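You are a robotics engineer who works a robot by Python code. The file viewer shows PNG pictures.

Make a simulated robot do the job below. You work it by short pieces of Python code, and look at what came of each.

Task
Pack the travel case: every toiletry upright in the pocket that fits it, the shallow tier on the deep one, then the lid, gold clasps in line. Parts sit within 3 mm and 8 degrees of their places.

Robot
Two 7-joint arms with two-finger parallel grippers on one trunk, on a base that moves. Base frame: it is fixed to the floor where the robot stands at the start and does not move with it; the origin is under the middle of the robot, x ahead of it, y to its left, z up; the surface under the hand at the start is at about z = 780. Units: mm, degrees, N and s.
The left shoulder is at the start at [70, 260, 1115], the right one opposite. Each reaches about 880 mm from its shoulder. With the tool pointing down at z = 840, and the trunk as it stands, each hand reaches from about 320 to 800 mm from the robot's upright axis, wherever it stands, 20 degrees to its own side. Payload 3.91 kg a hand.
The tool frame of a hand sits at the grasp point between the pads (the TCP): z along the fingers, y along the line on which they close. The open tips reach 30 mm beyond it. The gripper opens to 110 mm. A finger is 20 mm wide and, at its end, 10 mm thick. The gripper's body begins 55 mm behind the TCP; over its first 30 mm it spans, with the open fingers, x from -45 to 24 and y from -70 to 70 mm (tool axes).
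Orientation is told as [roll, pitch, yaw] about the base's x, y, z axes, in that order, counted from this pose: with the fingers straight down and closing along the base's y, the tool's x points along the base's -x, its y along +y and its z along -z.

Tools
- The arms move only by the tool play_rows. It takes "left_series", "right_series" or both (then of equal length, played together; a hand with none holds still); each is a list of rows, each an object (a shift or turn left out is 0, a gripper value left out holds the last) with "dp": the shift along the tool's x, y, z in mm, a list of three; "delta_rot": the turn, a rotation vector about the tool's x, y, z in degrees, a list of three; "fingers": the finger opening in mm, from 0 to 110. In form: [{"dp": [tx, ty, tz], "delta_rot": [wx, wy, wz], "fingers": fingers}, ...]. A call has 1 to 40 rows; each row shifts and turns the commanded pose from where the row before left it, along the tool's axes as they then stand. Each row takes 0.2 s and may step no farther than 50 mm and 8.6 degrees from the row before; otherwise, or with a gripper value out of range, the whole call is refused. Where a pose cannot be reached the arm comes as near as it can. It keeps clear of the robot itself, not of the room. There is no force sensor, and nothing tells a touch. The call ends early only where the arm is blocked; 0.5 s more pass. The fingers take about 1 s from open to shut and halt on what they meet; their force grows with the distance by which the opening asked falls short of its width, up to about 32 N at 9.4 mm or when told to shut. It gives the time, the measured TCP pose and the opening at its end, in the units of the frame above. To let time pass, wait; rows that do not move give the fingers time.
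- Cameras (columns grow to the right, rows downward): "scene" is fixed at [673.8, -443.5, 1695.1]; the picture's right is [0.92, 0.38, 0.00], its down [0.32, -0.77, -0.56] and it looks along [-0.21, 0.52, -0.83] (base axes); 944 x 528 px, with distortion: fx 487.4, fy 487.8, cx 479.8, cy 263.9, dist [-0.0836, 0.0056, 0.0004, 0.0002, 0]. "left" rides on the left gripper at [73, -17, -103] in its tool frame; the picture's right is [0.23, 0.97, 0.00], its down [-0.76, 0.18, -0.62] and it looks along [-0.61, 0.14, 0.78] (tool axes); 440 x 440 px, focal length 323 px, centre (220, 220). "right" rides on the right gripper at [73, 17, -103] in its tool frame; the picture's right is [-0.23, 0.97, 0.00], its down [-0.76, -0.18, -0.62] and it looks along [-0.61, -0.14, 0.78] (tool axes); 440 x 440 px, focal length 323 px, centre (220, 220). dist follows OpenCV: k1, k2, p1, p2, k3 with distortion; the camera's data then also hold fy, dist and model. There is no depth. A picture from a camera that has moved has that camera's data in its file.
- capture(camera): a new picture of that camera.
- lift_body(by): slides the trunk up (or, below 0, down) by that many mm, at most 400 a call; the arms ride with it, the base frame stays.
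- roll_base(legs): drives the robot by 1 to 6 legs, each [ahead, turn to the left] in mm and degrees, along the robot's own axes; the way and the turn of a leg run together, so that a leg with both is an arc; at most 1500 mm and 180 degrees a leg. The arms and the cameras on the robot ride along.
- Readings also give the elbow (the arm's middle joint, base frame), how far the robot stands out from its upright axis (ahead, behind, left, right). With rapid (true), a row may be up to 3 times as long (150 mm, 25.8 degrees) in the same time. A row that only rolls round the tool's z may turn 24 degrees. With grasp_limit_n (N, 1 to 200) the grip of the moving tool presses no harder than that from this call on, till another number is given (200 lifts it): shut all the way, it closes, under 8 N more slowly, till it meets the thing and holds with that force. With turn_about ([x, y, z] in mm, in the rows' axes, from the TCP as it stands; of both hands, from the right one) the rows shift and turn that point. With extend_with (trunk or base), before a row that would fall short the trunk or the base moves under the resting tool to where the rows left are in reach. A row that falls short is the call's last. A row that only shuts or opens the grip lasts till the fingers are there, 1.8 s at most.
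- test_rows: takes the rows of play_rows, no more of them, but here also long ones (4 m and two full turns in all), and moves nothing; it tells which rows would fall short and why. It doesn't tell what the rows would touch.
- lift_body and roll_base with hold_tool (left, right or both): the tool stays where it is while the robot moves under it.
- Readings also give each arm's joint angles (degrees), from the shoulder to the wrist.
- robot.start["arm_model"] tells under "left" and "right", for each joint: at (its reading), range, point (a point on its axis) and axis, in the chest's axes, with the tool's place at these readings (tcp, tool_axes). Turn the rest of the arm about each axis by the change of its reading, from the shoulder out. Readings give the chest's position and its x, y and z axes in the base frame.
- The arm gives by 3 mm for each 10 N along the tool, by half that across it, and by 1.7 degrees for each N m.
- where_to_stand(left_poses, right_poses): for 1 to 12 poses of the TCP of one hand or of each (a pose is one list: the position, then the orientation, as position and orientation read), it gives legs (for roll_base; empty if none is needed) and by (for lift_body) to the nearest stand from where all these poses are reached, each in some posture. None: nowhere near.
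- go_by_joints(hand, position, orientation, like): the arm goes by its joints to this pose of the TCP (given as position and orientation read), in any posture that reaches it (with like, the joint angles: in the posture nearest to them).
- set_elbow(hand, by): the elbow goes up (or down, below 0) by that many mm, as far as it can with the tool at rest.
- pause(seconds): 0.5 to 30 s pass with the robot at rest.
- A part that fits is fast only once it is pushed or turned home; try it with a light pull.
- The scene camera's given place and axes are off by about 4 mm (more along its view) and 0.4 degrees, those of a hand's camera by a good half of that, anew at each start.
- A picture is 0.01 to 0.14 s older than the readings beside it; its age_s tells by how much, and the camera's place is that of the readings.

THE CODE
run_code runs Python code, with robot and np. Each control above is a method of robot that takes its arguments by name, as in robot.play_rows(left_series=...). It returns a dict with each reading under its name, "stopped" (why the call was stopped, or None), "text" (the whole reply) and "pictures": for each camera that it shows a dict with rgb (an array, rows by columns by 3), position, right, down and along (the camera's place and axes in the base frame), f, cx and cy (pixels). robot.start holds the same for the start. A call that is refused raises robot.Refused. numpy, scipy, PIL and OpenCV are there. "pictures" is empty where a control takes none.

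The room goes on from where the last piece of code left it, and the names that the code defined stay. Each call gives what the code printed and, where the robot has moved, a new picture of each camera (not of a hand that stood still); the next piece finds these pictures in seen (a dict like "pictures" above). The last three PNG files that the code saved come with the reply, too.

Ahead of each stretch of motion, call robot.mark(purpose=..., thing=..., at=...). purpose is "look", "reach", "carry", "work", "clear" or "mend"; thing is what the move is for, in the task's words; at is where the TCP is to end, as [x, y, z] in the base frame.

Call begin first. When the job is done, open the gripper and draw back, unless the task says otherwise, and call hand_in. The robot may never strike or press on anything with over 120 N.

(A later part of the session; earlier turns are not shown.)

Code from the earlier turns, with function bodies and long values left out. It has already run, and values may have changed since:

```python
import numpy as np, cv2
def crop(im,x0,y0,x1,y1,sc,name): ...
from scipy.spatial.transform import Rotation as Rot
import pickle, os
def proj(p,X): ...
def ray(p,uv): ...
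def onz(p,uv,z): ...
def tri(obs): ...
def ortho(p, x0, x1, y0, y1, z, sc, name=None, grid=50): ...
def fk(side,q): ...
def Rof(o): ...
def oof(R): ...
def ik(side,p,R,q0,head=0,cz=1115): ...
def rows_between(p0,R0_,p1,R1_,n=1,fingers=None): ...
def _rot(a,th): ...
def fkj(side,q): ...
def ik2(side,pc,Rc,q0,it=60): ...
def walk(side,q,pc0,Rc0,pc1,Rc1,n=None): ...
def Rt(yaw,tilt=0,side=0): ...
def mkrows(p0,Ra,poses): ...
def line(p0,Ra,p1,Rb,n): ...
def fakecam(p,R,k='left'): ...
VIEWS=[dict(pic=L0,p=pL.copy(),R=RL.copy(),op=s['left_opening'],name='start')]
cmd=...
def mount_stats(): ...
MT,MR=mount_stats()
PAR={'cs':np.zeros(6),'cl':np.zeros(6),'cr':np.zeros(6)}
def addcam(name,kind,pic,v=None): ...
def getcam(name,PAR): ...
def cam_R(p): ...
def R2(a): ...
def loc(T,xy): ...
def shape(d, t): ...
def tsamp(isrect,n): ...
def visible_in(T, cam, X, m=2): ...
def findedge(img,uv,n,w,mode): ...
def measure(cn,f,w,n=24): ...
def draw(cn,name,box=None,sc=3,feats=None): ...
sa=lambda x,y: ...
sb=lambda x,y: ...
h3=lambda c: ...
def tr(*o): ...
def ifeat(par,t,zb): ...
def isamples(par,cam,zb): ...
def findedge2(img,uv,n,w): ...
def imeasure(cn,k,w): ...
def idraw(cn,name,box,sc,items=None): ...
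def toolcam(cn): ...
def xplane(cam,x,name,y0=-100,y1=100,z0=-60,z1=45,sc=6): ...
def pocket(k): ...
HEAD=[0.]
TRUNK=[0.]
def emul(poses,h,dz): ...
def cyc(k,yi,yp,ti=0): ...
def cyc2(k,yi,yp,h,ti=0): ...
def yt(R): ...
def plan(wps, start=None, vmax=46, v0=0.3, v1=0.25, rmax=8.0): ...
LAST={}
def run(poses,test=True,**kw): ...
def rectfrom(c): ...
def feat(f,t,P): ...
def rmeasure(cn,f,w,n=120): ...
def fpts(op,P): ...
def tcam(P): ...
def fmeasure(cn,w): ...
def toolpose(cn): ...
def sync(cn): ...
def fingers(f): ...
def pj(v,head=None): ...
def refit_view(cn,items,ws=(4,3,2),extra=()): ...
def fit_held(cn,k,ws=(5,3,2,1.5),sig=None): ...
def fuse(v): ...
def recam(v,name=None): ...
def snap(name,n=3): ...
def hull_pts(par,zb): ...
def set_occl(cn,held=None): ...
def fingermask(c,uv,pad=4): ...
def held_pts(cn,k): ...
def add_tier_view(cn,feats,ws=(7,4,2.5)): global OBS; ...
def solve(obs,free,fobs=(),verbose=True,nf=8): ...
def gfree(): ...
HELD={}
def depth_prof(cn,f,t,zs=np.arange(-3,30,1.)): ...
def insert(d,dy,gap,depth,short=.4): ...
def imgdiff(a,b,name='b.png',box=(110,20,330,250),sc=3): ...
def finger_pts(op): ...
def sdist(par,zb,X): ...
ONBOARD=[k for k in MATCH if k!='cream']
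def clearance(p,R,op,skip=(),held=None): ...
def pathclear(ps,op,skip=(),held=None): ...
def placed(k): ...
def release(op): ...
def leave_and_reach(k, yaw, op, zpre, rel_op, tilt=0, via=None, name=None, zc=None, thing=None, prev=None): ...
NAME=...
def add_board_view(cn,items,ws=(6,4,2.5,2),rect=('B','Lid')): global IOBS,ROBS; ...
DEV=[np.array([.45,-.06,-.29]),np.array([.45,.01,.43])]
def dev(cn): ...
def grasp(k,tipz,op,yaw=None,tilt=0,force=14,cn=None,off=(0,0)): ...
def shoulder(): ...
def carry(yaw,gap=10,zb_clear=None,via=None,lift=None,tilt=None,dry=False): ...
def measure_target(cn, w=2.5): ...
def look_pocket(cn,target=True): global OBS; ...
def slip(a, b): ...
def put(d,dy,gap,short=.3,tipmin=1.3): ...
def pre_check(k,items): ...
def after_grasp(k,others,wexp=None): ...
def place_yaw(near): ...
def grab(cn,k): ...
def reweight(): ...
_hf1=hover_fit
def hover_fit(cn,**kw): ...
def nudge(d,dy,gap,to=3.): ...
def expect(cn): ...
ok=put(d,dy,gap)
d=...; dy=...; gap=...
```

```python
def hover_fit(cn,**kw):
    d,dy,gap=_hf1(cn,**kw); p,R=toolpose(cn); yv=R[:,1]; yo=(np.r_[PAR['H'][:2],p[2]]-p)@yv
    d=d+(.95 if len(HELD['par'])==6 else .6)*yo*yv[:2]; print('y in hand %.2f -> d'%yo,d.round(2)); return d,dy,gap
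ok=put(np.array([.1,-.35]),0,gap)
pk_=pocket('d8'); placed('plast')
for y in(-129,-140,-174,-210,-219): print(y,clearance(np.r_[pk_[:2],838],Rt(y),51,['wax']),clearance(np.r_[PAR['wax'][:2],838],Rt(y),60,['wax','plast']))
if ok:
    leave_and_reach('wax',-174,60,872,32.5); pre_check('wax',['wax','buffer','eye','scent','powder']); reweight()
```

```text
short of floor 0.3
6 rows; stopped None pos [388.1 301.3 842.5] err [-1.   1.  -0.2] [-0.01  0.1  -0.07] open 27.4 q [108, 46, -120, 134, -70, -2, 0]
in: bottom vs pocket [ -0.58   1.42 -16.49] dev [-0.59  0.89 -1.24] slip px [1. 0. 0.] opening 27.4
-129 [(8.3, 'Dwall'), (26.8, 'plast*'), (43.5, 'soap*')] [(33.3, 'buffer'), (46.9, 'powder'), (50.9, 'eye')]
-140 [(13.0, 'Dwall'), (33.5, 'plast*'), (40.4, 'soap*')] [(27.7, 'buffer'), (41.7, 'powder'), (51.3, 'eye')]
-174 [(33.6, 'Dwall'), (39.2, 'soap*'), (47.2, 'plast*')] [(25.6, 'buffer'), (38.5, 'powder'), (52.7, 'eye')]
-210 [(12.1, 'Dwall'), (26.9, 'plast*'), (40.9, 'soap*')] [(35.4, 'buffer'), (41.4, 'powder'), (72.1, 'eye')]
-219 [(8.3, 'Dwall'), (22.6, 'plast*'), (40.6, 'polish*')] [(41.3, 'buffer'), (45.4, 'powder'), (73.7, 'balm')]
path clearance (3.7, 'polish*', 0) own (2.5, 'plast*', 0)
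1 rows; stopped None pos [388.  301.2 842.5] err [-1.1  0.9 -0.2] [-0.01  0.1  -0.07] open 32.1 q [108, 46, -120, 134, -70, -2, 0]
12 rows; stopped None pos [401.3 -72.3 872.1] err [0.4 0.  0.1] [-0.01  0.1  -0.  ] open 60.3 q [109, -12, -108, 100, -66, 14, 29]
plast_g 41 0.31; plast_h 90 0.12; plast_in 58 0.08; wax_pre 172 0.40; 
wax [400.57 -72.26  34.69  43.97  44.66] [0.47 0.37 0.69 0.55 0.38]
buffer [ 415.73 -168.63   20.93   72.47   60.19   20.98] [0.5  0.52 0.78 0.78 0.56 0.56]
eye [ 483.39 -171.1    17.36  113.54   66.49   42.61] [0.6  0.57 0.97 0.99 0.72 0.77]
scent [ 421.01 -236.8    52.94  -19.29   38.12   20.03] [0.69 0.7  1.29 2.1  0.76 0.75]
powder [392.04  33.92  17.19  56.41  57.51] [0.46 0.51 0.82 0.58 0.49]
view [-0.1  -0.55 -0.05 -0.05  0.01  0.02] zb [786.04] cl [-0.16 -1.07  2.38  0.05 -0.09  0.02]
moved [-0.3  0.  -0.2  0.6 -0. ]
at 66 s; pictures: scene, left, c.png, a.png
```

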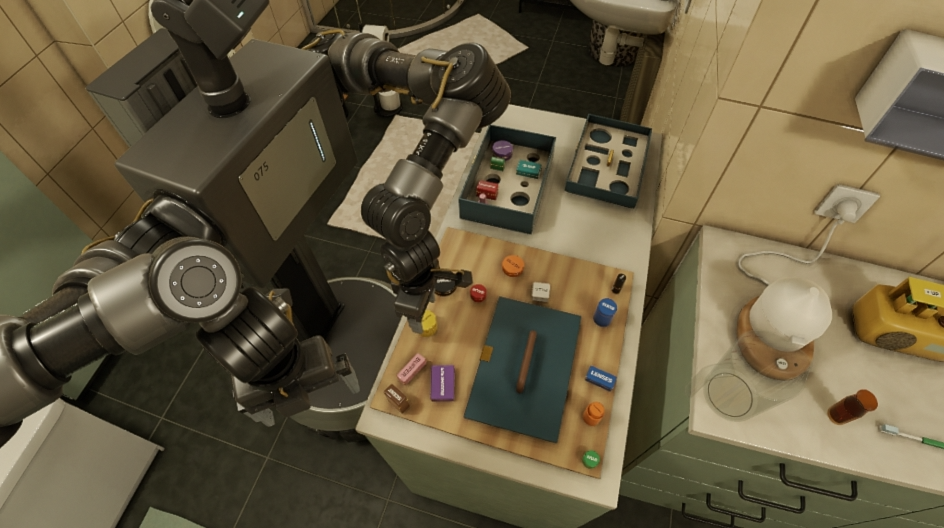

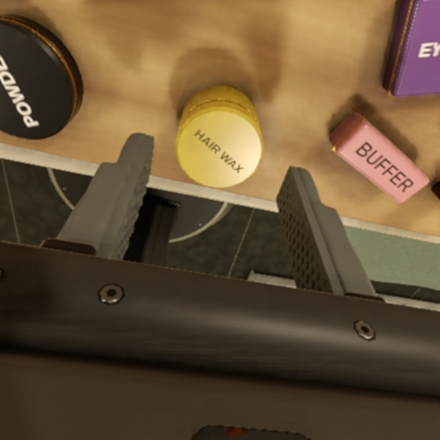

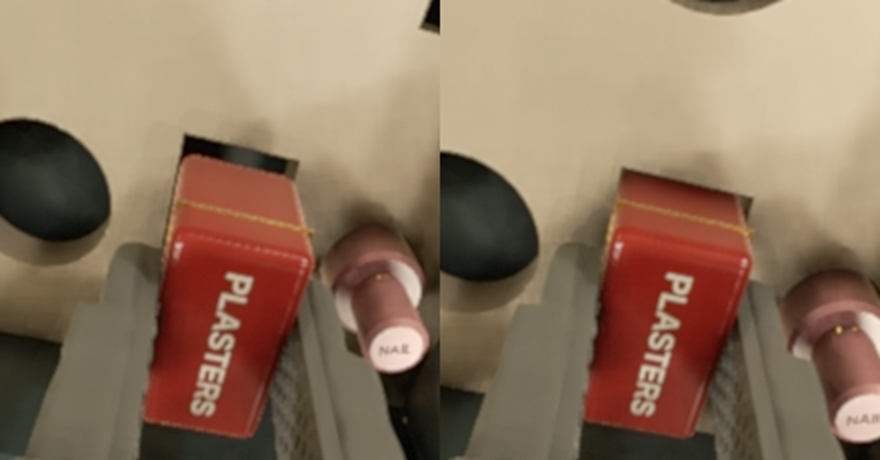

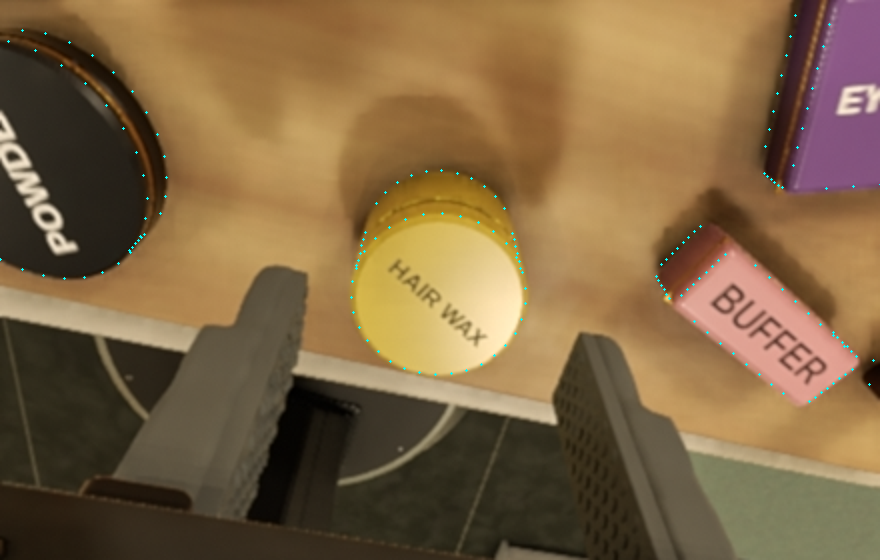

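```python
def expect(cn): return .35*dev(cn)+.65*np.mean(DEV[-8:],0)
grasp('wax',806.8,60)
if after_grasp('wax',['buffer','powder']): d,dy,gap=carry(-174,lift=40)
reweight(); os.remove('c.png'); os.remove('b.png')
```

```text
clearance (25.6, 'buffer', 3) (7.5, 'wax', 1)
5 rows; stopped None pos [400.2 -70.7 836.8] err [-0.3  1.8 -0.4] [-0.01  0.1  -0.1 ] open 44.1 q [105, -13, -110, 99, -64, 10, 28]
plast_h 90 0.12; plast_in 58 0.08; wax_pre 172 0.37; wax_g 64 0.41; 
buffer [ 415.73 -168.46   21.32   72.17   60.16   20.96] [0.47 0.52 0.7  0.7  0.61 0.54]
powder [391.88  34.01  17.29  56.38  57.38] [0.44 0.48 0.72 0.57 0.48]
view [ 0.09 -0.05 -0.04 -0.   -0.    0.01] zb [785.98] cl [-0.15 -1.07  2.37  0.06 -0.09  0.01]
dev [-0.07  0.21 -0.45]
wax [400.41 -72.24  34.9   44.29  45.06] sd [0.36 0.26 0.6  0.56 0.31] bottom in tool [-1.000e-02  4.000e-02  5.075e+01]
dyaw in hand 0.00
carry clearance (12.0, 'Dwall', 8) every row is in reach
14 rows; stopped None pos [468.3 314.8 863.4] err [ 1.  -0.5 -1. ] [-0.01  0.1  -0.1 ] open 43.9 q [113, 43, -122, 117, -68, 8, -14]
target arc 21
plast_in 58 0.09; wax_pre 172 0.38; wax_g 64 0.41; wax_h 77 0.15; 
view [ 0.21 -0.23 -0.55 -0.02 -0.02  0.01] dev [ 0.65 -0.07  0.17] pocket [ 39.8 -50.   46.9] D [422.27 361.11   5.95 803.04 851.97] Sh [637.74 532.34   3.07 797.34 819.9 ]
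shift in hand since grip [ 0.05 -0.08  0.  ] | to pocket [-0.98  0.24] (tool [-0.95 -0.34] ) dyaw 0.00 gap 10.8 tips over insert 31.6
y in hand -0.06 -> d [-0.98  0.28]
at 72 s; pictures: scene, left, a.png
```

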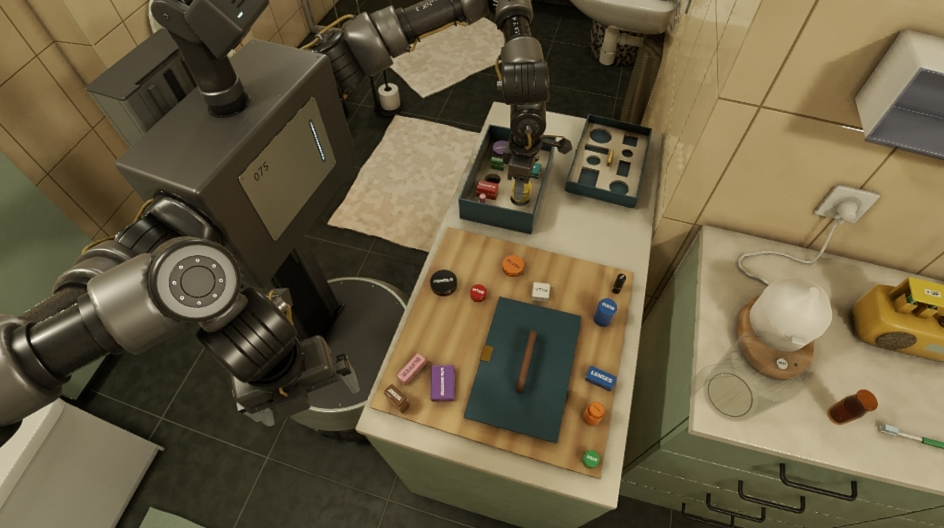

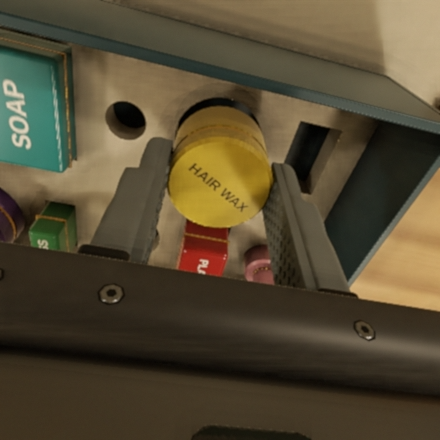

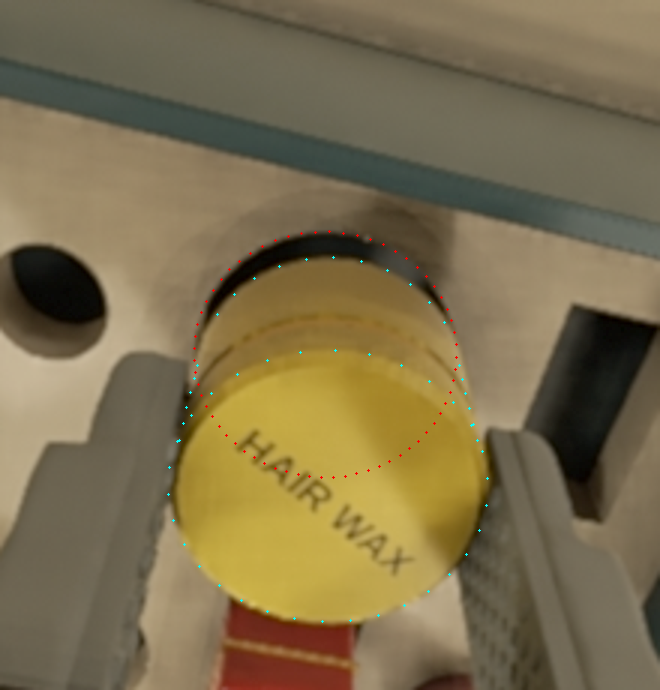

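```python
def chest(r): 
    A=np.array(r['chest axes']).T; U,_,Vt=np.linalg.svd(A); return np.array(r['chest position']),U@Vt
def body(fn,**kw):
    p0,A0=chest(LAST); r=fn(**kw); p1,A1=chest(r); M=A1@A0.T
    cmd[0]=p1+M@(cmd[0]-p0); cmd[1]=M@cmd[1]; LAST.clear(); LAST.update(r)
    HEAD[0]=np.degrees(np.arctan2(A1[1,0],A1[0,0])); TRUNK[0]=p1[2]-1115
    print('stopped',r['stopped'],'chest',p1,'head %.2f'%HEAD[0],'tcp',r['left_position'],'err',(np.array(r['left_position'])-cmd[0]).round(1),np.degrees(Rot.from_matrix(Rof(r['left_orientation'])@cmd[1].T).as_rotvec()).round(2))
    return r
ok=put(d,dy,gap)
if ok:
    placed('wax'); robot.mark(purpose='clear',thing='hair wax',at=(cmd[0]+[0,0,130]).tolist())
    run([fingers(52)],test=False); body(robot.lift_body,by=130)
    robot.mark(purpose='reach',thing='lipstick',at=[744,160,850])
    r=body(robot.roll_base,legs=[[0,-16]]); print(r['text'])
    snap('turn1'); set_occl('turn1'); idraw('turn1','a.png',(0,0,440,280),2,ONBOARD)
```

```text
short of floor 0.3
6 rows; stopped None pos [467.3 314.6 838.5] err [ 0.5 -0.8  0.2] [-0.02  0.2  -0.1 ] open 43.9 q [109, 43, -123, 116, -67, 4, -14]
in: bottom vs pocket [  0.66  -0.55 -16.19] dev [ 0.96 -0.41 -0.73] slip px [0.98 0.   0.  ] opening 43.9
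1 rows; stopped None pos [467.7 314.6 838.2] err [ 0.9 -0.8 -0.1] [-0.02  0.2  -0.1 ] open 54.0 q [109, 43, -123, 116, -67, 4, -14]
stopped None chest [5.0000e-01 4.0000e-01 1.2453e+03] head 0.00 tcp [468.3, 316.5, 968.1] err [ 0.5 -0.1 -0.8] [-0.03  0.28 -0.1 ]
stopped None chest [6.0000e-01 1.1000e+00 1.2445e+03] head -15.74 tcp [536.6, 177.6, 966.5] err [ 0.4 -0.9 -1.5] [ 0.17  0.17 -0.16]
clock: 77.6
left_position: [536.6, 177.6, 966.5]
left_orientation: [-0.1, -0.2, 170.1]
left_opening: 51.8
left_joint angles: [109.2, 42.9, -123.3, 115.9, -66.3, 4.2, -14.3]
left_elbow: [474.6, 384.8, 1329.2]
right_position: [273.3, -429.4, 1198.9]
right_orientation: [0.3, -0.2, -60.6]
right_opening: 109.7
right_joint angles: [150.1, 49.0, -123.7, 130.2, -78.1, 37.2, -151.4]
right_elbow: [67.3, -566.4, 1470.7]
trunk travel left (down, up): [-755.0, 185.0]
robot x, y, heading: [0.6, 0.7, -15.7]
stands out: [567.0, 284.0, 578.0, 606.0]
chest position: [0.6, 1.1, 1244.5]
chest axes: [[0.9625, -0.2712, -0.0003], [0.2712, 0.9625, -0.0007], [0.0004, 0.0006, 1.0]]
at 78 s; pictures: scene, right, left, c.png, a.png
```

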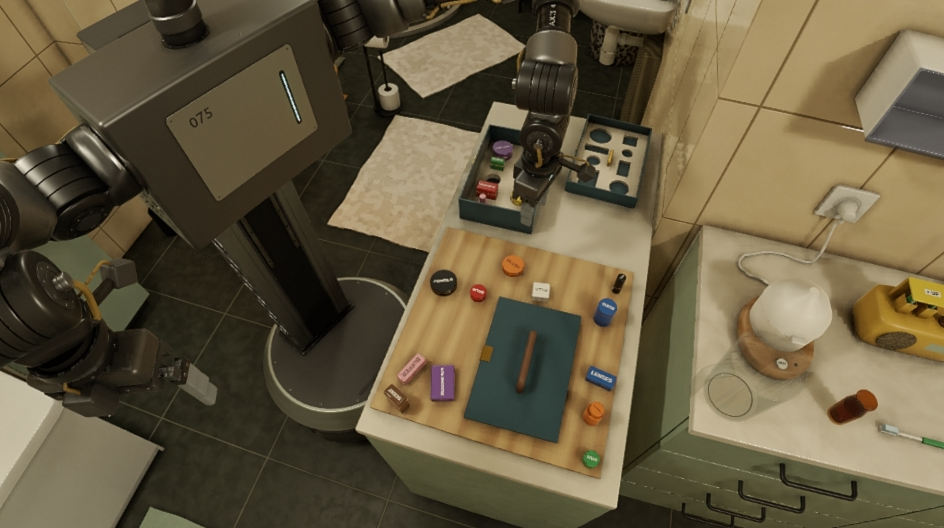

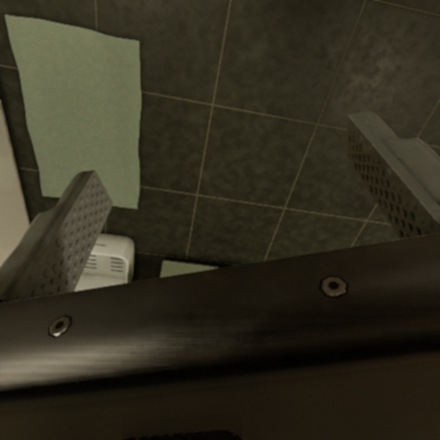

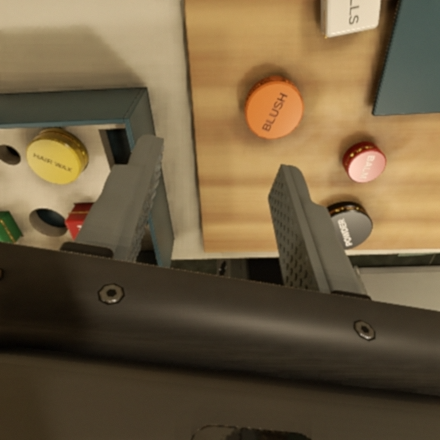

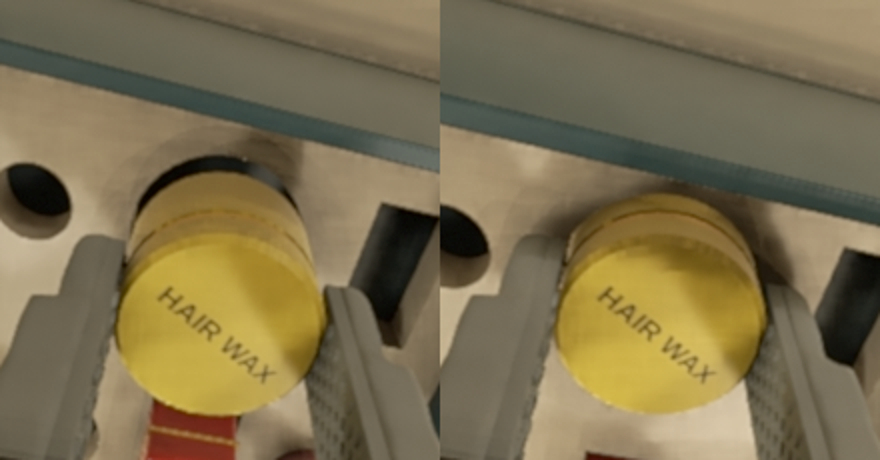

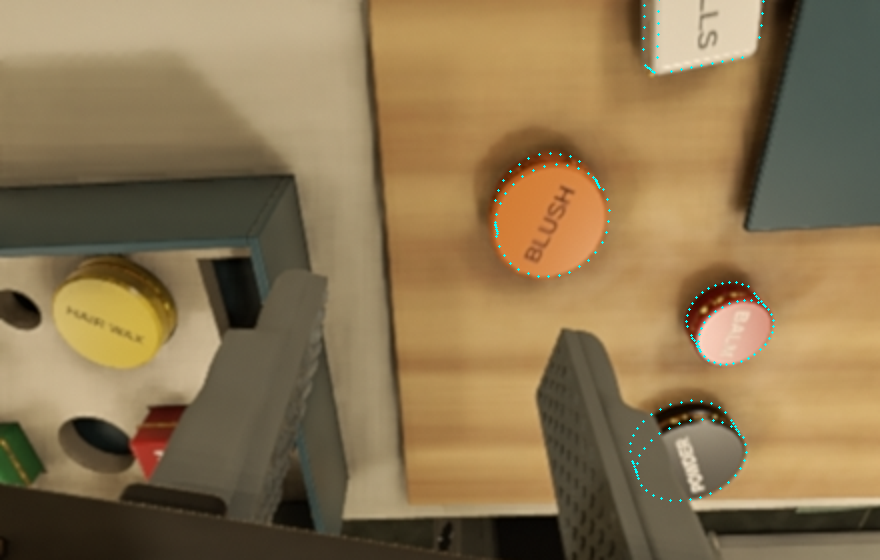

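```python
add_board_view('turn1',['blush','balm','powder','pills'],(3,2)); reweight(); print(dev('turn1').round(2))
DEV[:]=[np.array([.2,0,-.4]),dev('turn1')*.5]
def reach(k,yaw,op,zpre,tilt=0,via=None):
    a=PAR[k]; R=Rt(yaw,tilt); tip=np.r_[a[:2],zpre-30]; p=tip-R@[0,0,30]
    ps=plan((via or [])+[(p,yaw,tilt,0,op)]); print(pathclear(ps,op))
    robot.mark(purpose='reach',thing=NAME[k],at=[a[0],a[1],float(786+a[2]+15)])
    run(ps); return snap(k+'_pre')
reach('lip',-174,32,892,via=[([725,162,925],-176,0,40,32)]); pre_check('lip',['lip','blue']); reweight()
```

```text
wax_g 64 0.53; wax_h 77 0.14; wax_in 39 0.08; turn1 186 0.32; 
blush [516.84 130.85  17.5   45.83  46.97] [0.34 0.32 0.65 0.53 0.45]
balm [471.    38.19  18.69  33.05  32.6 ] [0.46 0.49 0.84 0.71 0.61]
powder [391.96  33.99  17.43  56.29  57.33] [0.43 0.46 0.79 0.59 0.5 ]
pills [593.94  89.75  19.39  13.35  34.68  34.82] [0.31 0.28 0.62 0.84 0.39 0.35]
view [ 0.29  0.04 -0.12 -0.   -0.01 -0.01] zb [786.1] cl [-0.11 -1.03  2.35  0.04 -0.08  0.01]
[ 0.02 -0.61 -0.76]
(19.8, 'lip', 7)
8 rows; stopped None pos [742.4 159.5 891.4] err [-1.1 -0.6 -0.6] [ 0.5   0.05 -0.1 ] open 32.0 q [91, 18, -130, 42, -62, 29, -38]
wax_h 77 0.14; wax_in 39 0.08; turn1 186 0.33; lip_pre 99 0.41; 
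lip [744.02 160.2   55.77  17.59  18.31] [0.32 0.31 0.76 0.46 0.35]
blue [733.24  81.35  54.98  36.14  37.49] [0.33 0.41 0.56 0.52 0.45]
view [ 0.6   0.31  0.13  0.02 -0.03 -0.02] zb [786.05] cl [-0.13 -1.03  2.33  0.04 -0.09  0.02]
moved [ 0.5  0.1 -1.8  0.7  1.1]
at 80 s; pictures: scene, left, a.png
```

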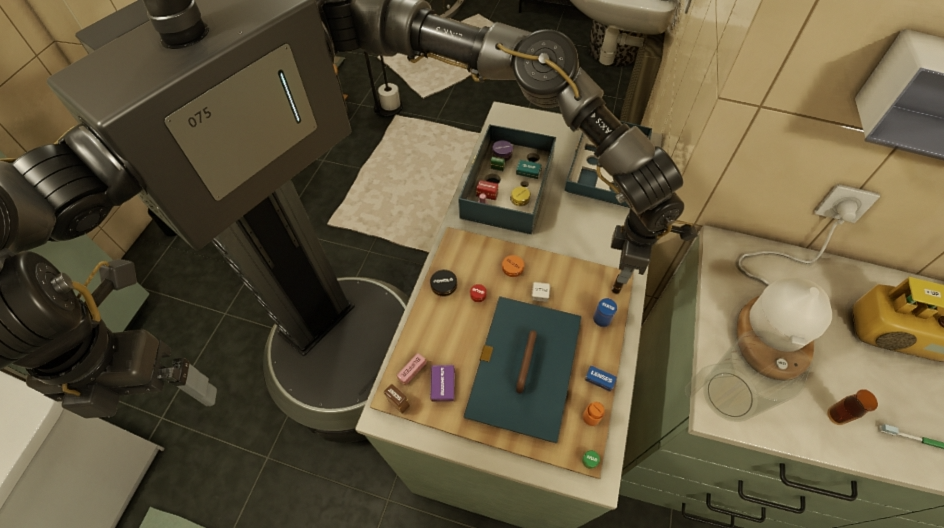

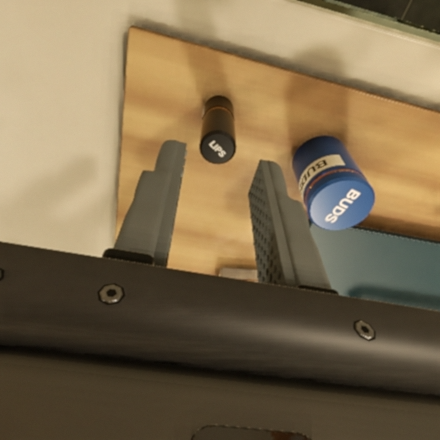

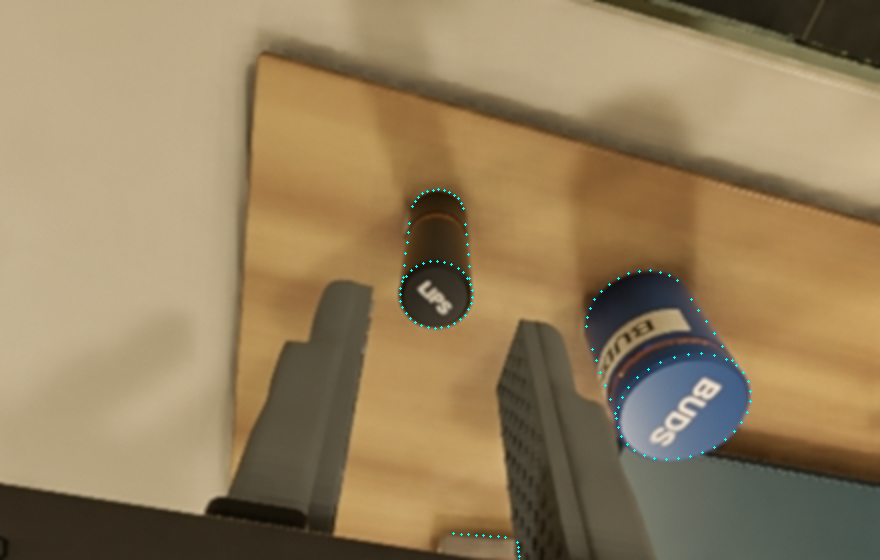

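```python
def rdev(cn):
    v=[v for v in VIEWS if v['name']==cn][-1]; f=lambda R:np.degrees(Rot.from_matrix(R@v['cmd'][1].T).as_rotvec()).round(2)
    return f(toolpose(cn)[1]),f(v['R']),f(cam_R(v['pic']).T@MR)
print(rdev('turn1'),rdev('lip_pre'))
grasp('lip',818,30)
if after_grasp('lip',['blue']): d,dy,gap=carry(-174,lift=40)
reweight(); os.remove('c.png'); os.remove('b.png'); print(rdev('lip_g'),rdev('lip_h'))
```

```text
(array([ 0.08,  0.1 , -0.1 ]), array([ 0.17,  0.17, -0.16]), array([ 0.1 ,  0.15, -0.14])) (array([ 0.23,  0.04, -0.11]), array([ 0.5 ,  0.05, -0.1 ]), array([ 0.3 ,  0.05, -0.24]))
clearance (30.8, 'blue', 3) (5.4, 'lip', 1)
5 rows; stopped None pos [744.  159.3 847.4] err [-0.1 -1.4 -1. ] [ 0.49  0.15 -0.1 ] open 18.2 q [85, 15, -132, 34, -58, 32, -39]
wax_in 39 0.08; turn1 186 0.35; lip_pre 99 0.36; lip_g 46 0.49; 
blue [733.24  81.38  54.94  36.22  37.64] [0.31 0.38 0.5  0.5  0.42]
view [ 0.62  0.02  0.27  0.   -0.04 -0.01] zb [786.05] cl [-0.13 -1.02  2.33  0.04 -0.09  0.03]
dev [-0.42 -1.19 -0.58]
lip [743.43 159.4   56.24  18.21  16.94] sd [0.35 0.22 0.52 0.52 0.33] bottom in tool [-0.12  0.34 61.72]
dyaw in hand 0.00
carry clearance (11.9, 'Dwall', 8) every row is in reach
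13 rows; stopped None pos [460.7 363.3 875.2] err [-1.3 -1.9 -0.1] [ 0.49  0.15 -0.1 ] open 18.3 q [98, 75, -124, 120, -66, -12, -26]
target arc 34
turn1 186 0.36; lip_pre 99 0.38; lip_g 46 0.49; lip_h 121 0.13; 
view [ 0.38  0.82 -0.01  0.06  0.04 -0.07] dev [-1.05 -1.    0.56] pocket [39.8 -0.9 20.9] D [422.26 361.14   5.97 803.07 852.17] Sh [637.65 532.39   3.09 797.38 820.1 ]
shift in hand since grip [ 0.45 -0.13 -0.  ] | to pocket [0.77 0.17] (tool [ 0.78 -0.09] ) dyaw 0.00 gap 11.1 tips over insert 42.8
y in hand -0.03 -> d [0.77 0.19]
(array([ 0.22,  0.15, -0.12]), array([ 0.49,  0.15, -0.1 ]), array([ 0.27,  0.32, -0.3 ])) (array([ 0.2 ,  0.17, -0.18]), array([ 0.49,  0.15, -0.1 ]), array([ 0.23,  0.18, -0.22]))
at 85 s; pictures: scene, left, a.png
```

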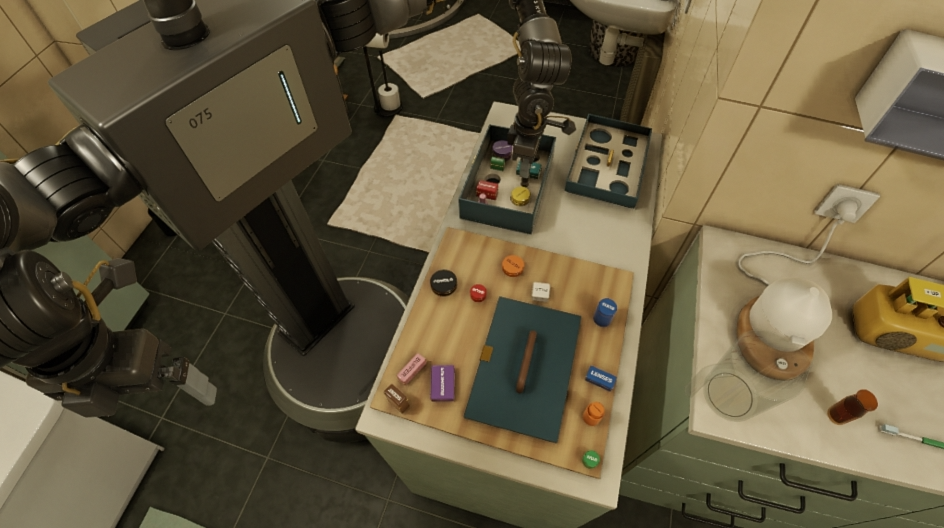

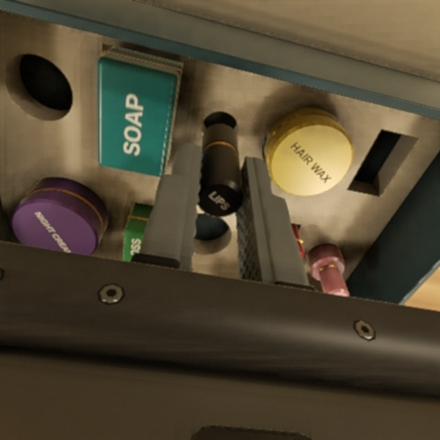

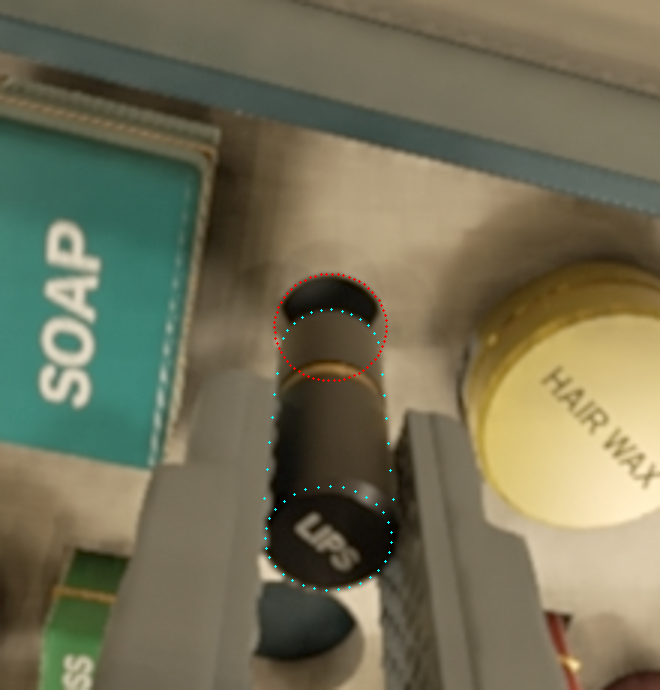

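```python
def resync(dp,drv):
    cmd[0]=cmd[0]+dp; M=Rot.from_rotvec(np.radians(drv)).as_matrix(); cmd[1]=M@cmd[1]
    VIEWS[-1]['cmd']=[cmd[0].copy(),cmd[1].copy()]; DEV[:]=[np.array([0,0,-.3])]*2
resync(np.array([-.6,-1.,0]),[.28,.15,-.15])
ok=put(d,dy,gap)
placed('lip'); pk_=pocket('d5')
for y in(-84,-100,-115,-129): print(y,clearance(np.r_[pk_[:2],850],Rt(y),46,['blue']))
if ok:
    leave_and_reach('blue',-120,52,891,25); pre_check('blue',['blue','pills','lens']); reweight()
```

```text
short of floor 0.3
6 rows; stopped None pos [462.9 363.7 850.2] err [ 1.  -0.6  1.1] [-0.11  0.17 -0.25] open 18.3 q [89, 74, -120, 117, -62, -14, -29]
in: bottom vs pocket [  0.09  -0.66 -15.72] dev [ 0.43 -0.5  -0.02] slip px [0.93 0.   0.  ] opening 18.3
-84 [(6.1, 'Dwall'), (25.9, 'plast*'), (27.1, 'floss*')]
-100 [(4.8, 'Dwall'), (18.3, 'plast*'), (20.5, 'floss*')]
-115 [(6.3, 'Dwall'), (10.4, 'plast*'), (12.8, 'floss*')]
-129 [(5.5, 'plast*'), (5.8, 'floss*'), (10.0, 'Dwall')]
path clearance (10.2, 'wax*', 0) own (2.4, 'lip*', 1)
1 rows; stopped None pos [463.  363.4 850.4] err [ 1.1 -0.9  1.3] [-0.02  0.28  0.05] open 25.2 q [89, 74, -120, 117, -62, -14, -29]
12 rows; stopped None pos [732.5  80.9 891.9] err [-0.8 -0.5  0.9] [-0.04  0.14  0.2 ] open 52.2 q [87, 9, -119, 29, -72, 24, 11]
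lip_g 46 0.49; lip_h 121 0.13; lip_in 62 0.07; blue_pre 107 0.25; 
blue [733.28  81.51  54.7   36.32  37.56] [0.27 0.36 0.49 0.45 0.32]
pills [593.95  89.8   19.14  13.39  34.67  34.86] [0.33 0.27 0.57 0.81 0.41 0.35]
lens [761.52 -49.95  18.25  -5.05  52.31  25.91] [0.7  1.44 3.49 2.62 1.06 1.23]
view [ 0.31  0.19 -0.22  0.   -0.02 -0.02] zb [786.26] cl [-0.1  -1.08  2.31  0.07 -0.09  0.04]
moved [ 0.   0.1 -0.2  0.1 -0.1]
at 90 s; pictures: scene, left, c.png, a.png
```

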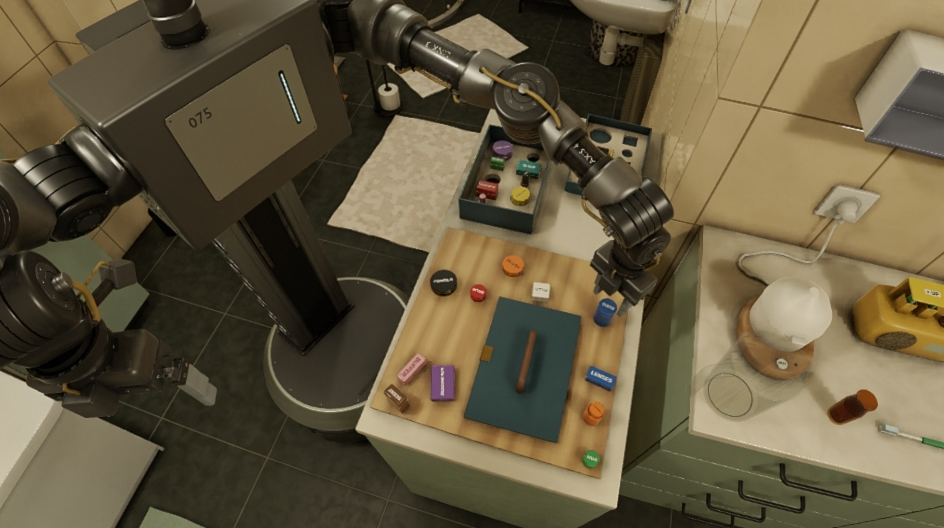

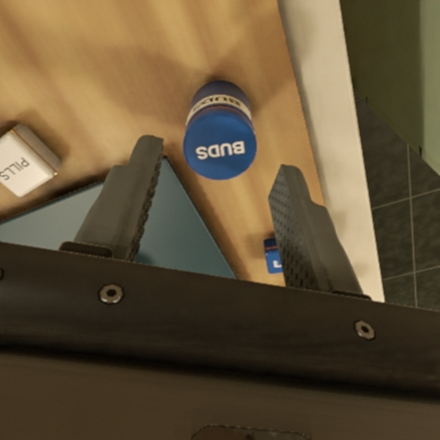

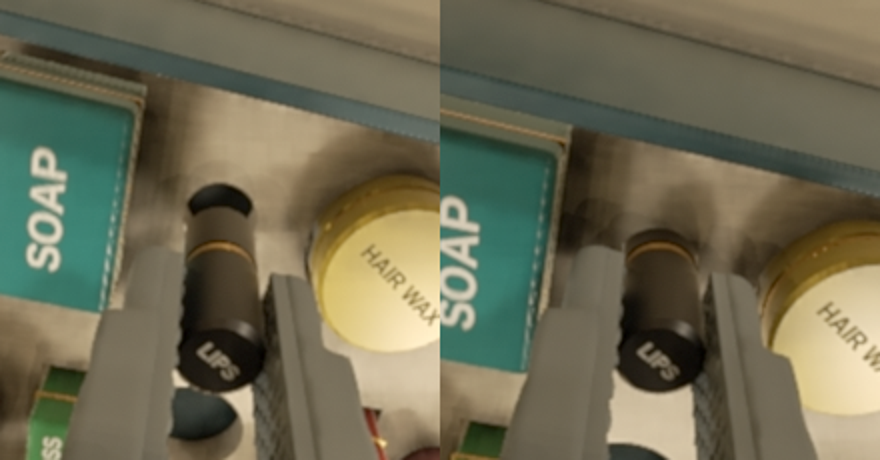

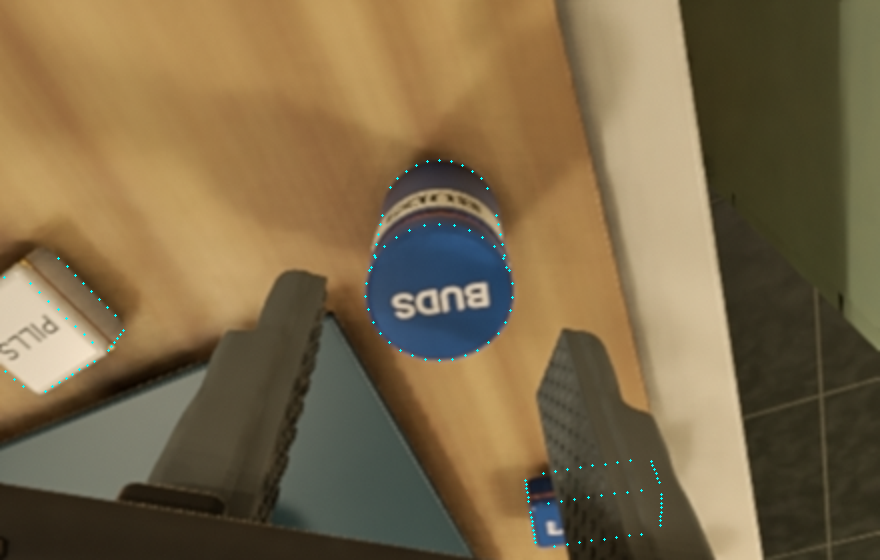

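```python
grasp('blue',823,52)
if after_grasp('blue',['pills']): d,dy,gap=carry(-120,lift=40)
reweight(); os.remove('c.png'); os.remove('b.png'); print(rdev('blue_g'),rdev('blue_h'))
```

```text
clearance (35.0, 'lid', 3) (7.1, 'blue', 1)
5 rows; stopped None pos [734.3  82.2 853.7] err [1.1 0.5 0.9] [-0.27 -0.07  0.  ] open 37.1 q [82, 5, -125, 22, -66, 29, 11]
lip_h 121 0.13; lip_in 62 0.07; blue_pre 107 0.38; blue_g 25 0.16; 
pills [593.95  89.85  19.37  13.36  34.61  34.8 ] [0.32 0.27 0.55 0.81 0.41 0.35]
view [ 0.43 -0.17 -0.06 -0.01 -0.03 -0.01] zb [786.3] cl [-0.1  -1.08  2.34  0.07 -0.09  0.04]
dev [0.63 0.24 0.1 ]
blue [733.52  81.8   54.64  36.43  37.63] sd [0.21 0.32 0.53 0.51 0.28] bottom in tool [-0.18 -0.45 66.61]
dyaw in hand 0.00
carry clearance (11.8, 'Dwall', 8) every row is in reach
15 rows; stopped None pos [381.7 348.4 879.5] err [-1.9 -1.2 -0.3] [-0.27 -0.07  0.  ] open 37.1 q [92, 80, -122, 136, -68, -21, 38]
target arc 30
lip_in 62 0.07; blue_pre 107 0.38; blue_g 25 0.16; blue_h 72 0.14; 
view [-0.42  0.1  -0.03  0.02  0.02 -0.01] dev [-1.4  -0.17  0.06] pocket [-39.8  -7.4  39.9] D [422.28 361.17   5.98 803.14 851.92] Sh [637.65 532.54   3.09 797.39 819.83]
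shift in hand since grip [ 0.34  0.26 -0.  ] | to pocket [1.29 0.15] (tool [0.78 1.04] ) dyaw 0.00 gap 10.1 tips over insert 46.8
y in hand -0.05 -> d [1.26 0.17]
(array([-0.16, -0.1 ,  0.04]), array([-0.27, -0.07,  0.  ]), array([-0.22, -0.13,  0.08])) (array([-0.18, -0.03,  0.01]), array([-0.27, -0.07,  0.  ]), array([-0.23, -0.06,  0.08]))
at 97 s; pictures: scene, left, a.png
```

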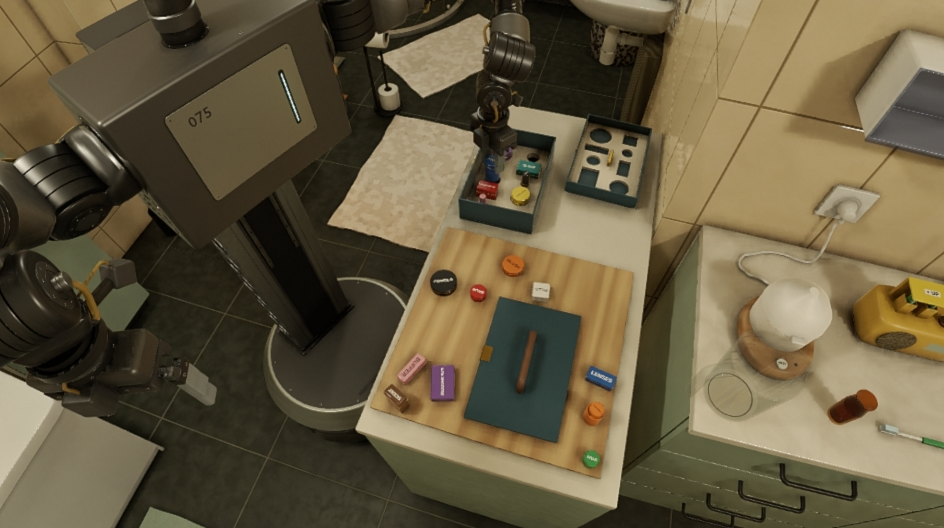

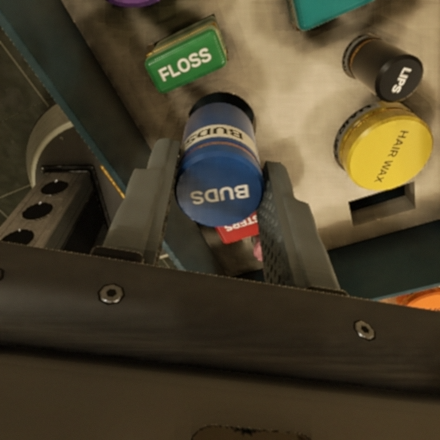

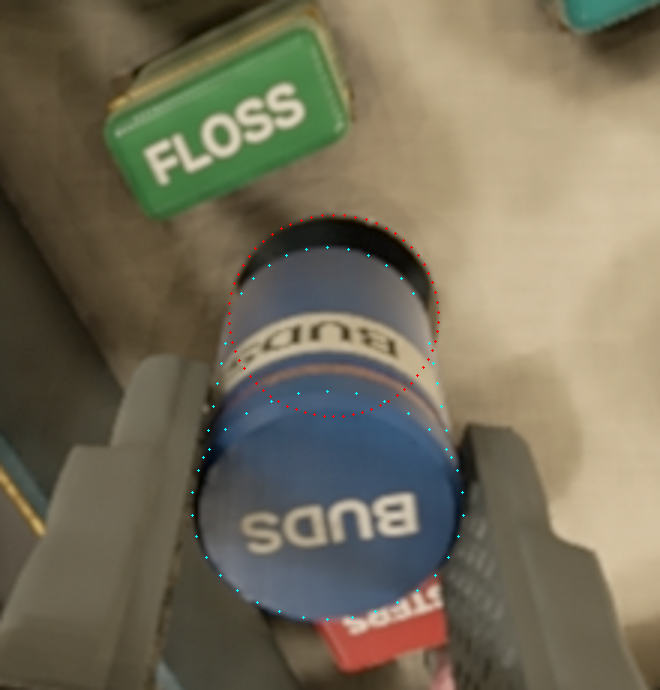

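```python
ok=put(d,dy,gap)
if ok:
    leave_and_reach('scent',-19.3-90,54,889,44,via=[([450,120,899],-115,0,150)]); pre_check('scent',['scent','buffer','eye']); reweight()
```

```text
short of floor 0.3
6 rows; stopped None pos [384.3 350.2 854.2] err [0.5 0.5 0.1] [-0.27 -0.07  0.  ] open 37.1 q [87, 78, -123, 132, -62, -23, 34]
in: bottom vs pocket [  0.2    0.22 -16.  ] dev [ 0.22  0.23 -0.36] slip px [0.99 0.   0.  ] opening 37.1
path clearance (9.8, 'plast*', 0) own (2.1, 'blue*', 1)
1 rows; stopped None pos [384.5 349.7 853.9] err [ 0.7 -0.  -0.2] [-0.32 -0.16  0.  ] open 44.4 q [87, 78, -123, 132, -62, -24, 34]
17 rows; stopped None pos [ 422.7 -236.7  888.7] err [ 1.6 -0.2 -0.3] [ 0.09 -0.03  0.  ] open 54.5 q [90, -20, -113, 68, -69, 8, 86]
blue_g 25 0.19; blue_h 72 0.14; blue_in 31 0.10; scent_pre 101 0.33; 
scent [ 420.65 -236.65   53.29  -19.     38.54   19.94] [0.42 0.53 0.98 1.34 0.45 0.54]
buffer [ 415.54 -168.81   20.64   72.4    60.61   20.78] [0.4  0.41 0.76 0.73 0.5  0.49]
eye [ 483.19 -171.35   17.19  113.1    66.46   42.81] [0.53 0.47 1.09 0.89 0.59 0.76]
view [-0.1  -0.18 -0.3  -0.02  0.02 -0.  ] zb [786.32] cl [-0.11 -1.08  2.28  0.07 -0.09  0.04]
moved [-0.5 -0.1  0.3  0.3  0.5 -0.1]
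at 103 s; pictures: scene, left, c.png, a.png
```

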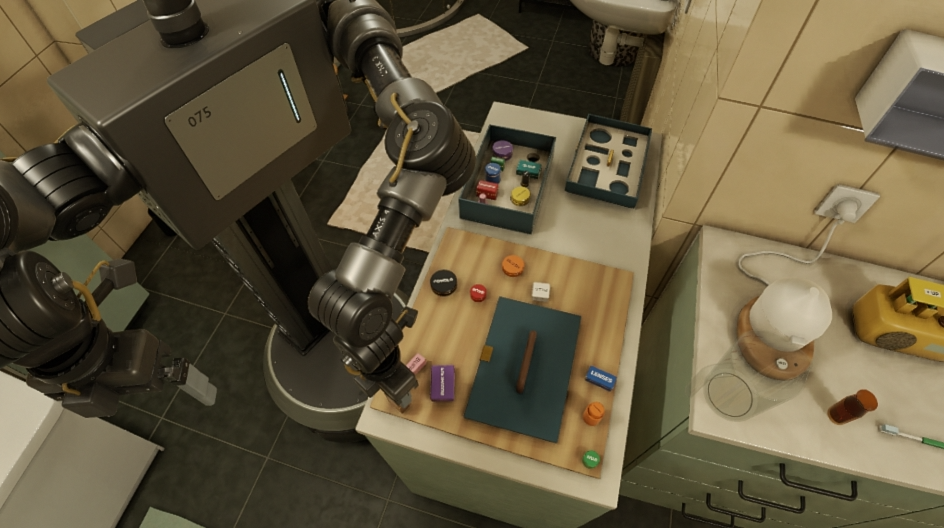

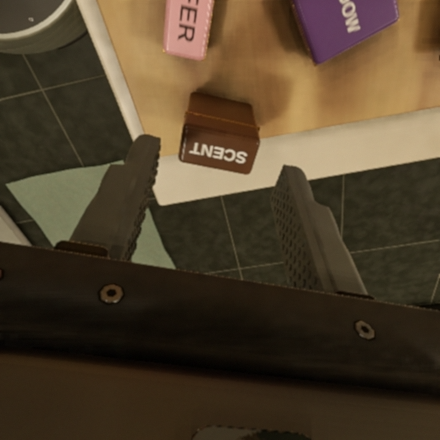

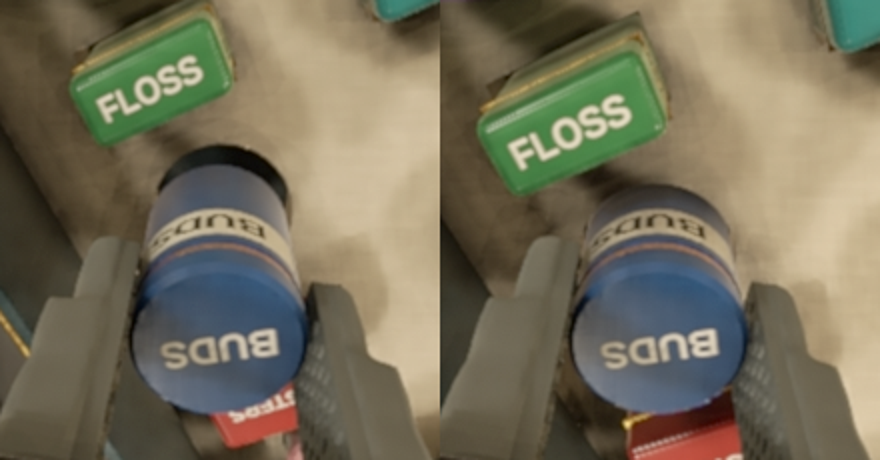

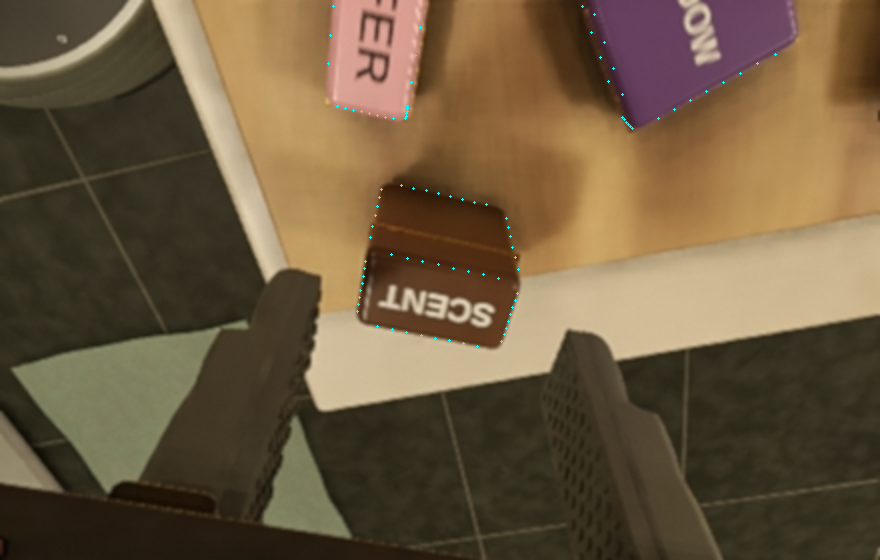

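```python
grasp('scent',820,54,yaw=PAR['scent'][3]-90)
if after_grasp('scent',['buffer','eye'],wexp=39.3): d,dy,gap=carry(place_yaw(-84),lift=45)
reweight(); os.remove('c.png'); os.remove('b.png')
```

```text
clearance (25.7, 'buffer', 3) (7.6, 'scent', 1)
5 rows; stopped None pos [ 422.3 -238.2  849.5] err [ 1.9 -1.5 -0.6] [ 0.22  0.03 -0.1 ] open 39.6 q [85, -22, -116, 63, -66, 7, 84]
blue_h 72 0.14; blue_in 31 0.10; scent_pre 101 0.37; scent_g 53 0.21; 
buffer [ 415.39 -168.65   20.75   72.18   60.52   20.59] [0.36 0.38 0.76 0.65 0.47 0.4 ]
eye [ 483.13 -171.24   17.18  112.98   66.35   42.75] [0.5  0.43 1.02 0.79 0.55 0.75]
view [ 0.21  0.2  -0.05  0.01 -0.01 -0.  ] zb [786.29] cl [-0.1  -1.08  2.29  0.07 -0.09  0.04]
dev [ 0.87 -0.68  0.2 ]
scent [ 420.99 -237.2    53.35  -19.29   38.33   19.77] sd [0.24 0.29 0.67 0.85 0.41 0.49] bottom in tool [-1.000e-02 -3.100e-01  6.401e+01]
fitted yaw in hand off by -0.22
dyaw in hand 90.00
carry clearance (10.8, 'Dwall', 14) every row is in reach
17 rows; stopped None pos [471.7 265.9 877.1] err [-0.4  0.4 -0.1] [-0.12  0.19 -0.09] open 39.6 q [94, 59, -121, 123, -65, -13, 82]
target arc 20
blue_in 31 0.10; scent_pre 101 0.38; scent_g 53 0.21; scent_h 43 0.17; 
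view [-0.85 -0.59 -0.49 -0.05  0.07  0.02] dev [-1.65  0.5  -0.48] pocket [  39.8 -100.6   42.    23.9] D [422.36 361.18   5.99 803.22 851.86] Sh [637.82 532.75   3.08 797.43 819.7 ]
shift in hand since grip [ 0.53  0.   -0.  ] | to pocket [ 2.56 -1.15] (tool [-1.41  2.43] ) dyaw 0.29 gap 9.5 tips over insert 43.5
dyaw by pads 0.11
y in hand -0.52 -> d [ 2.07 -1.21]
at 110 s; pictures: scene, left, a.png
```

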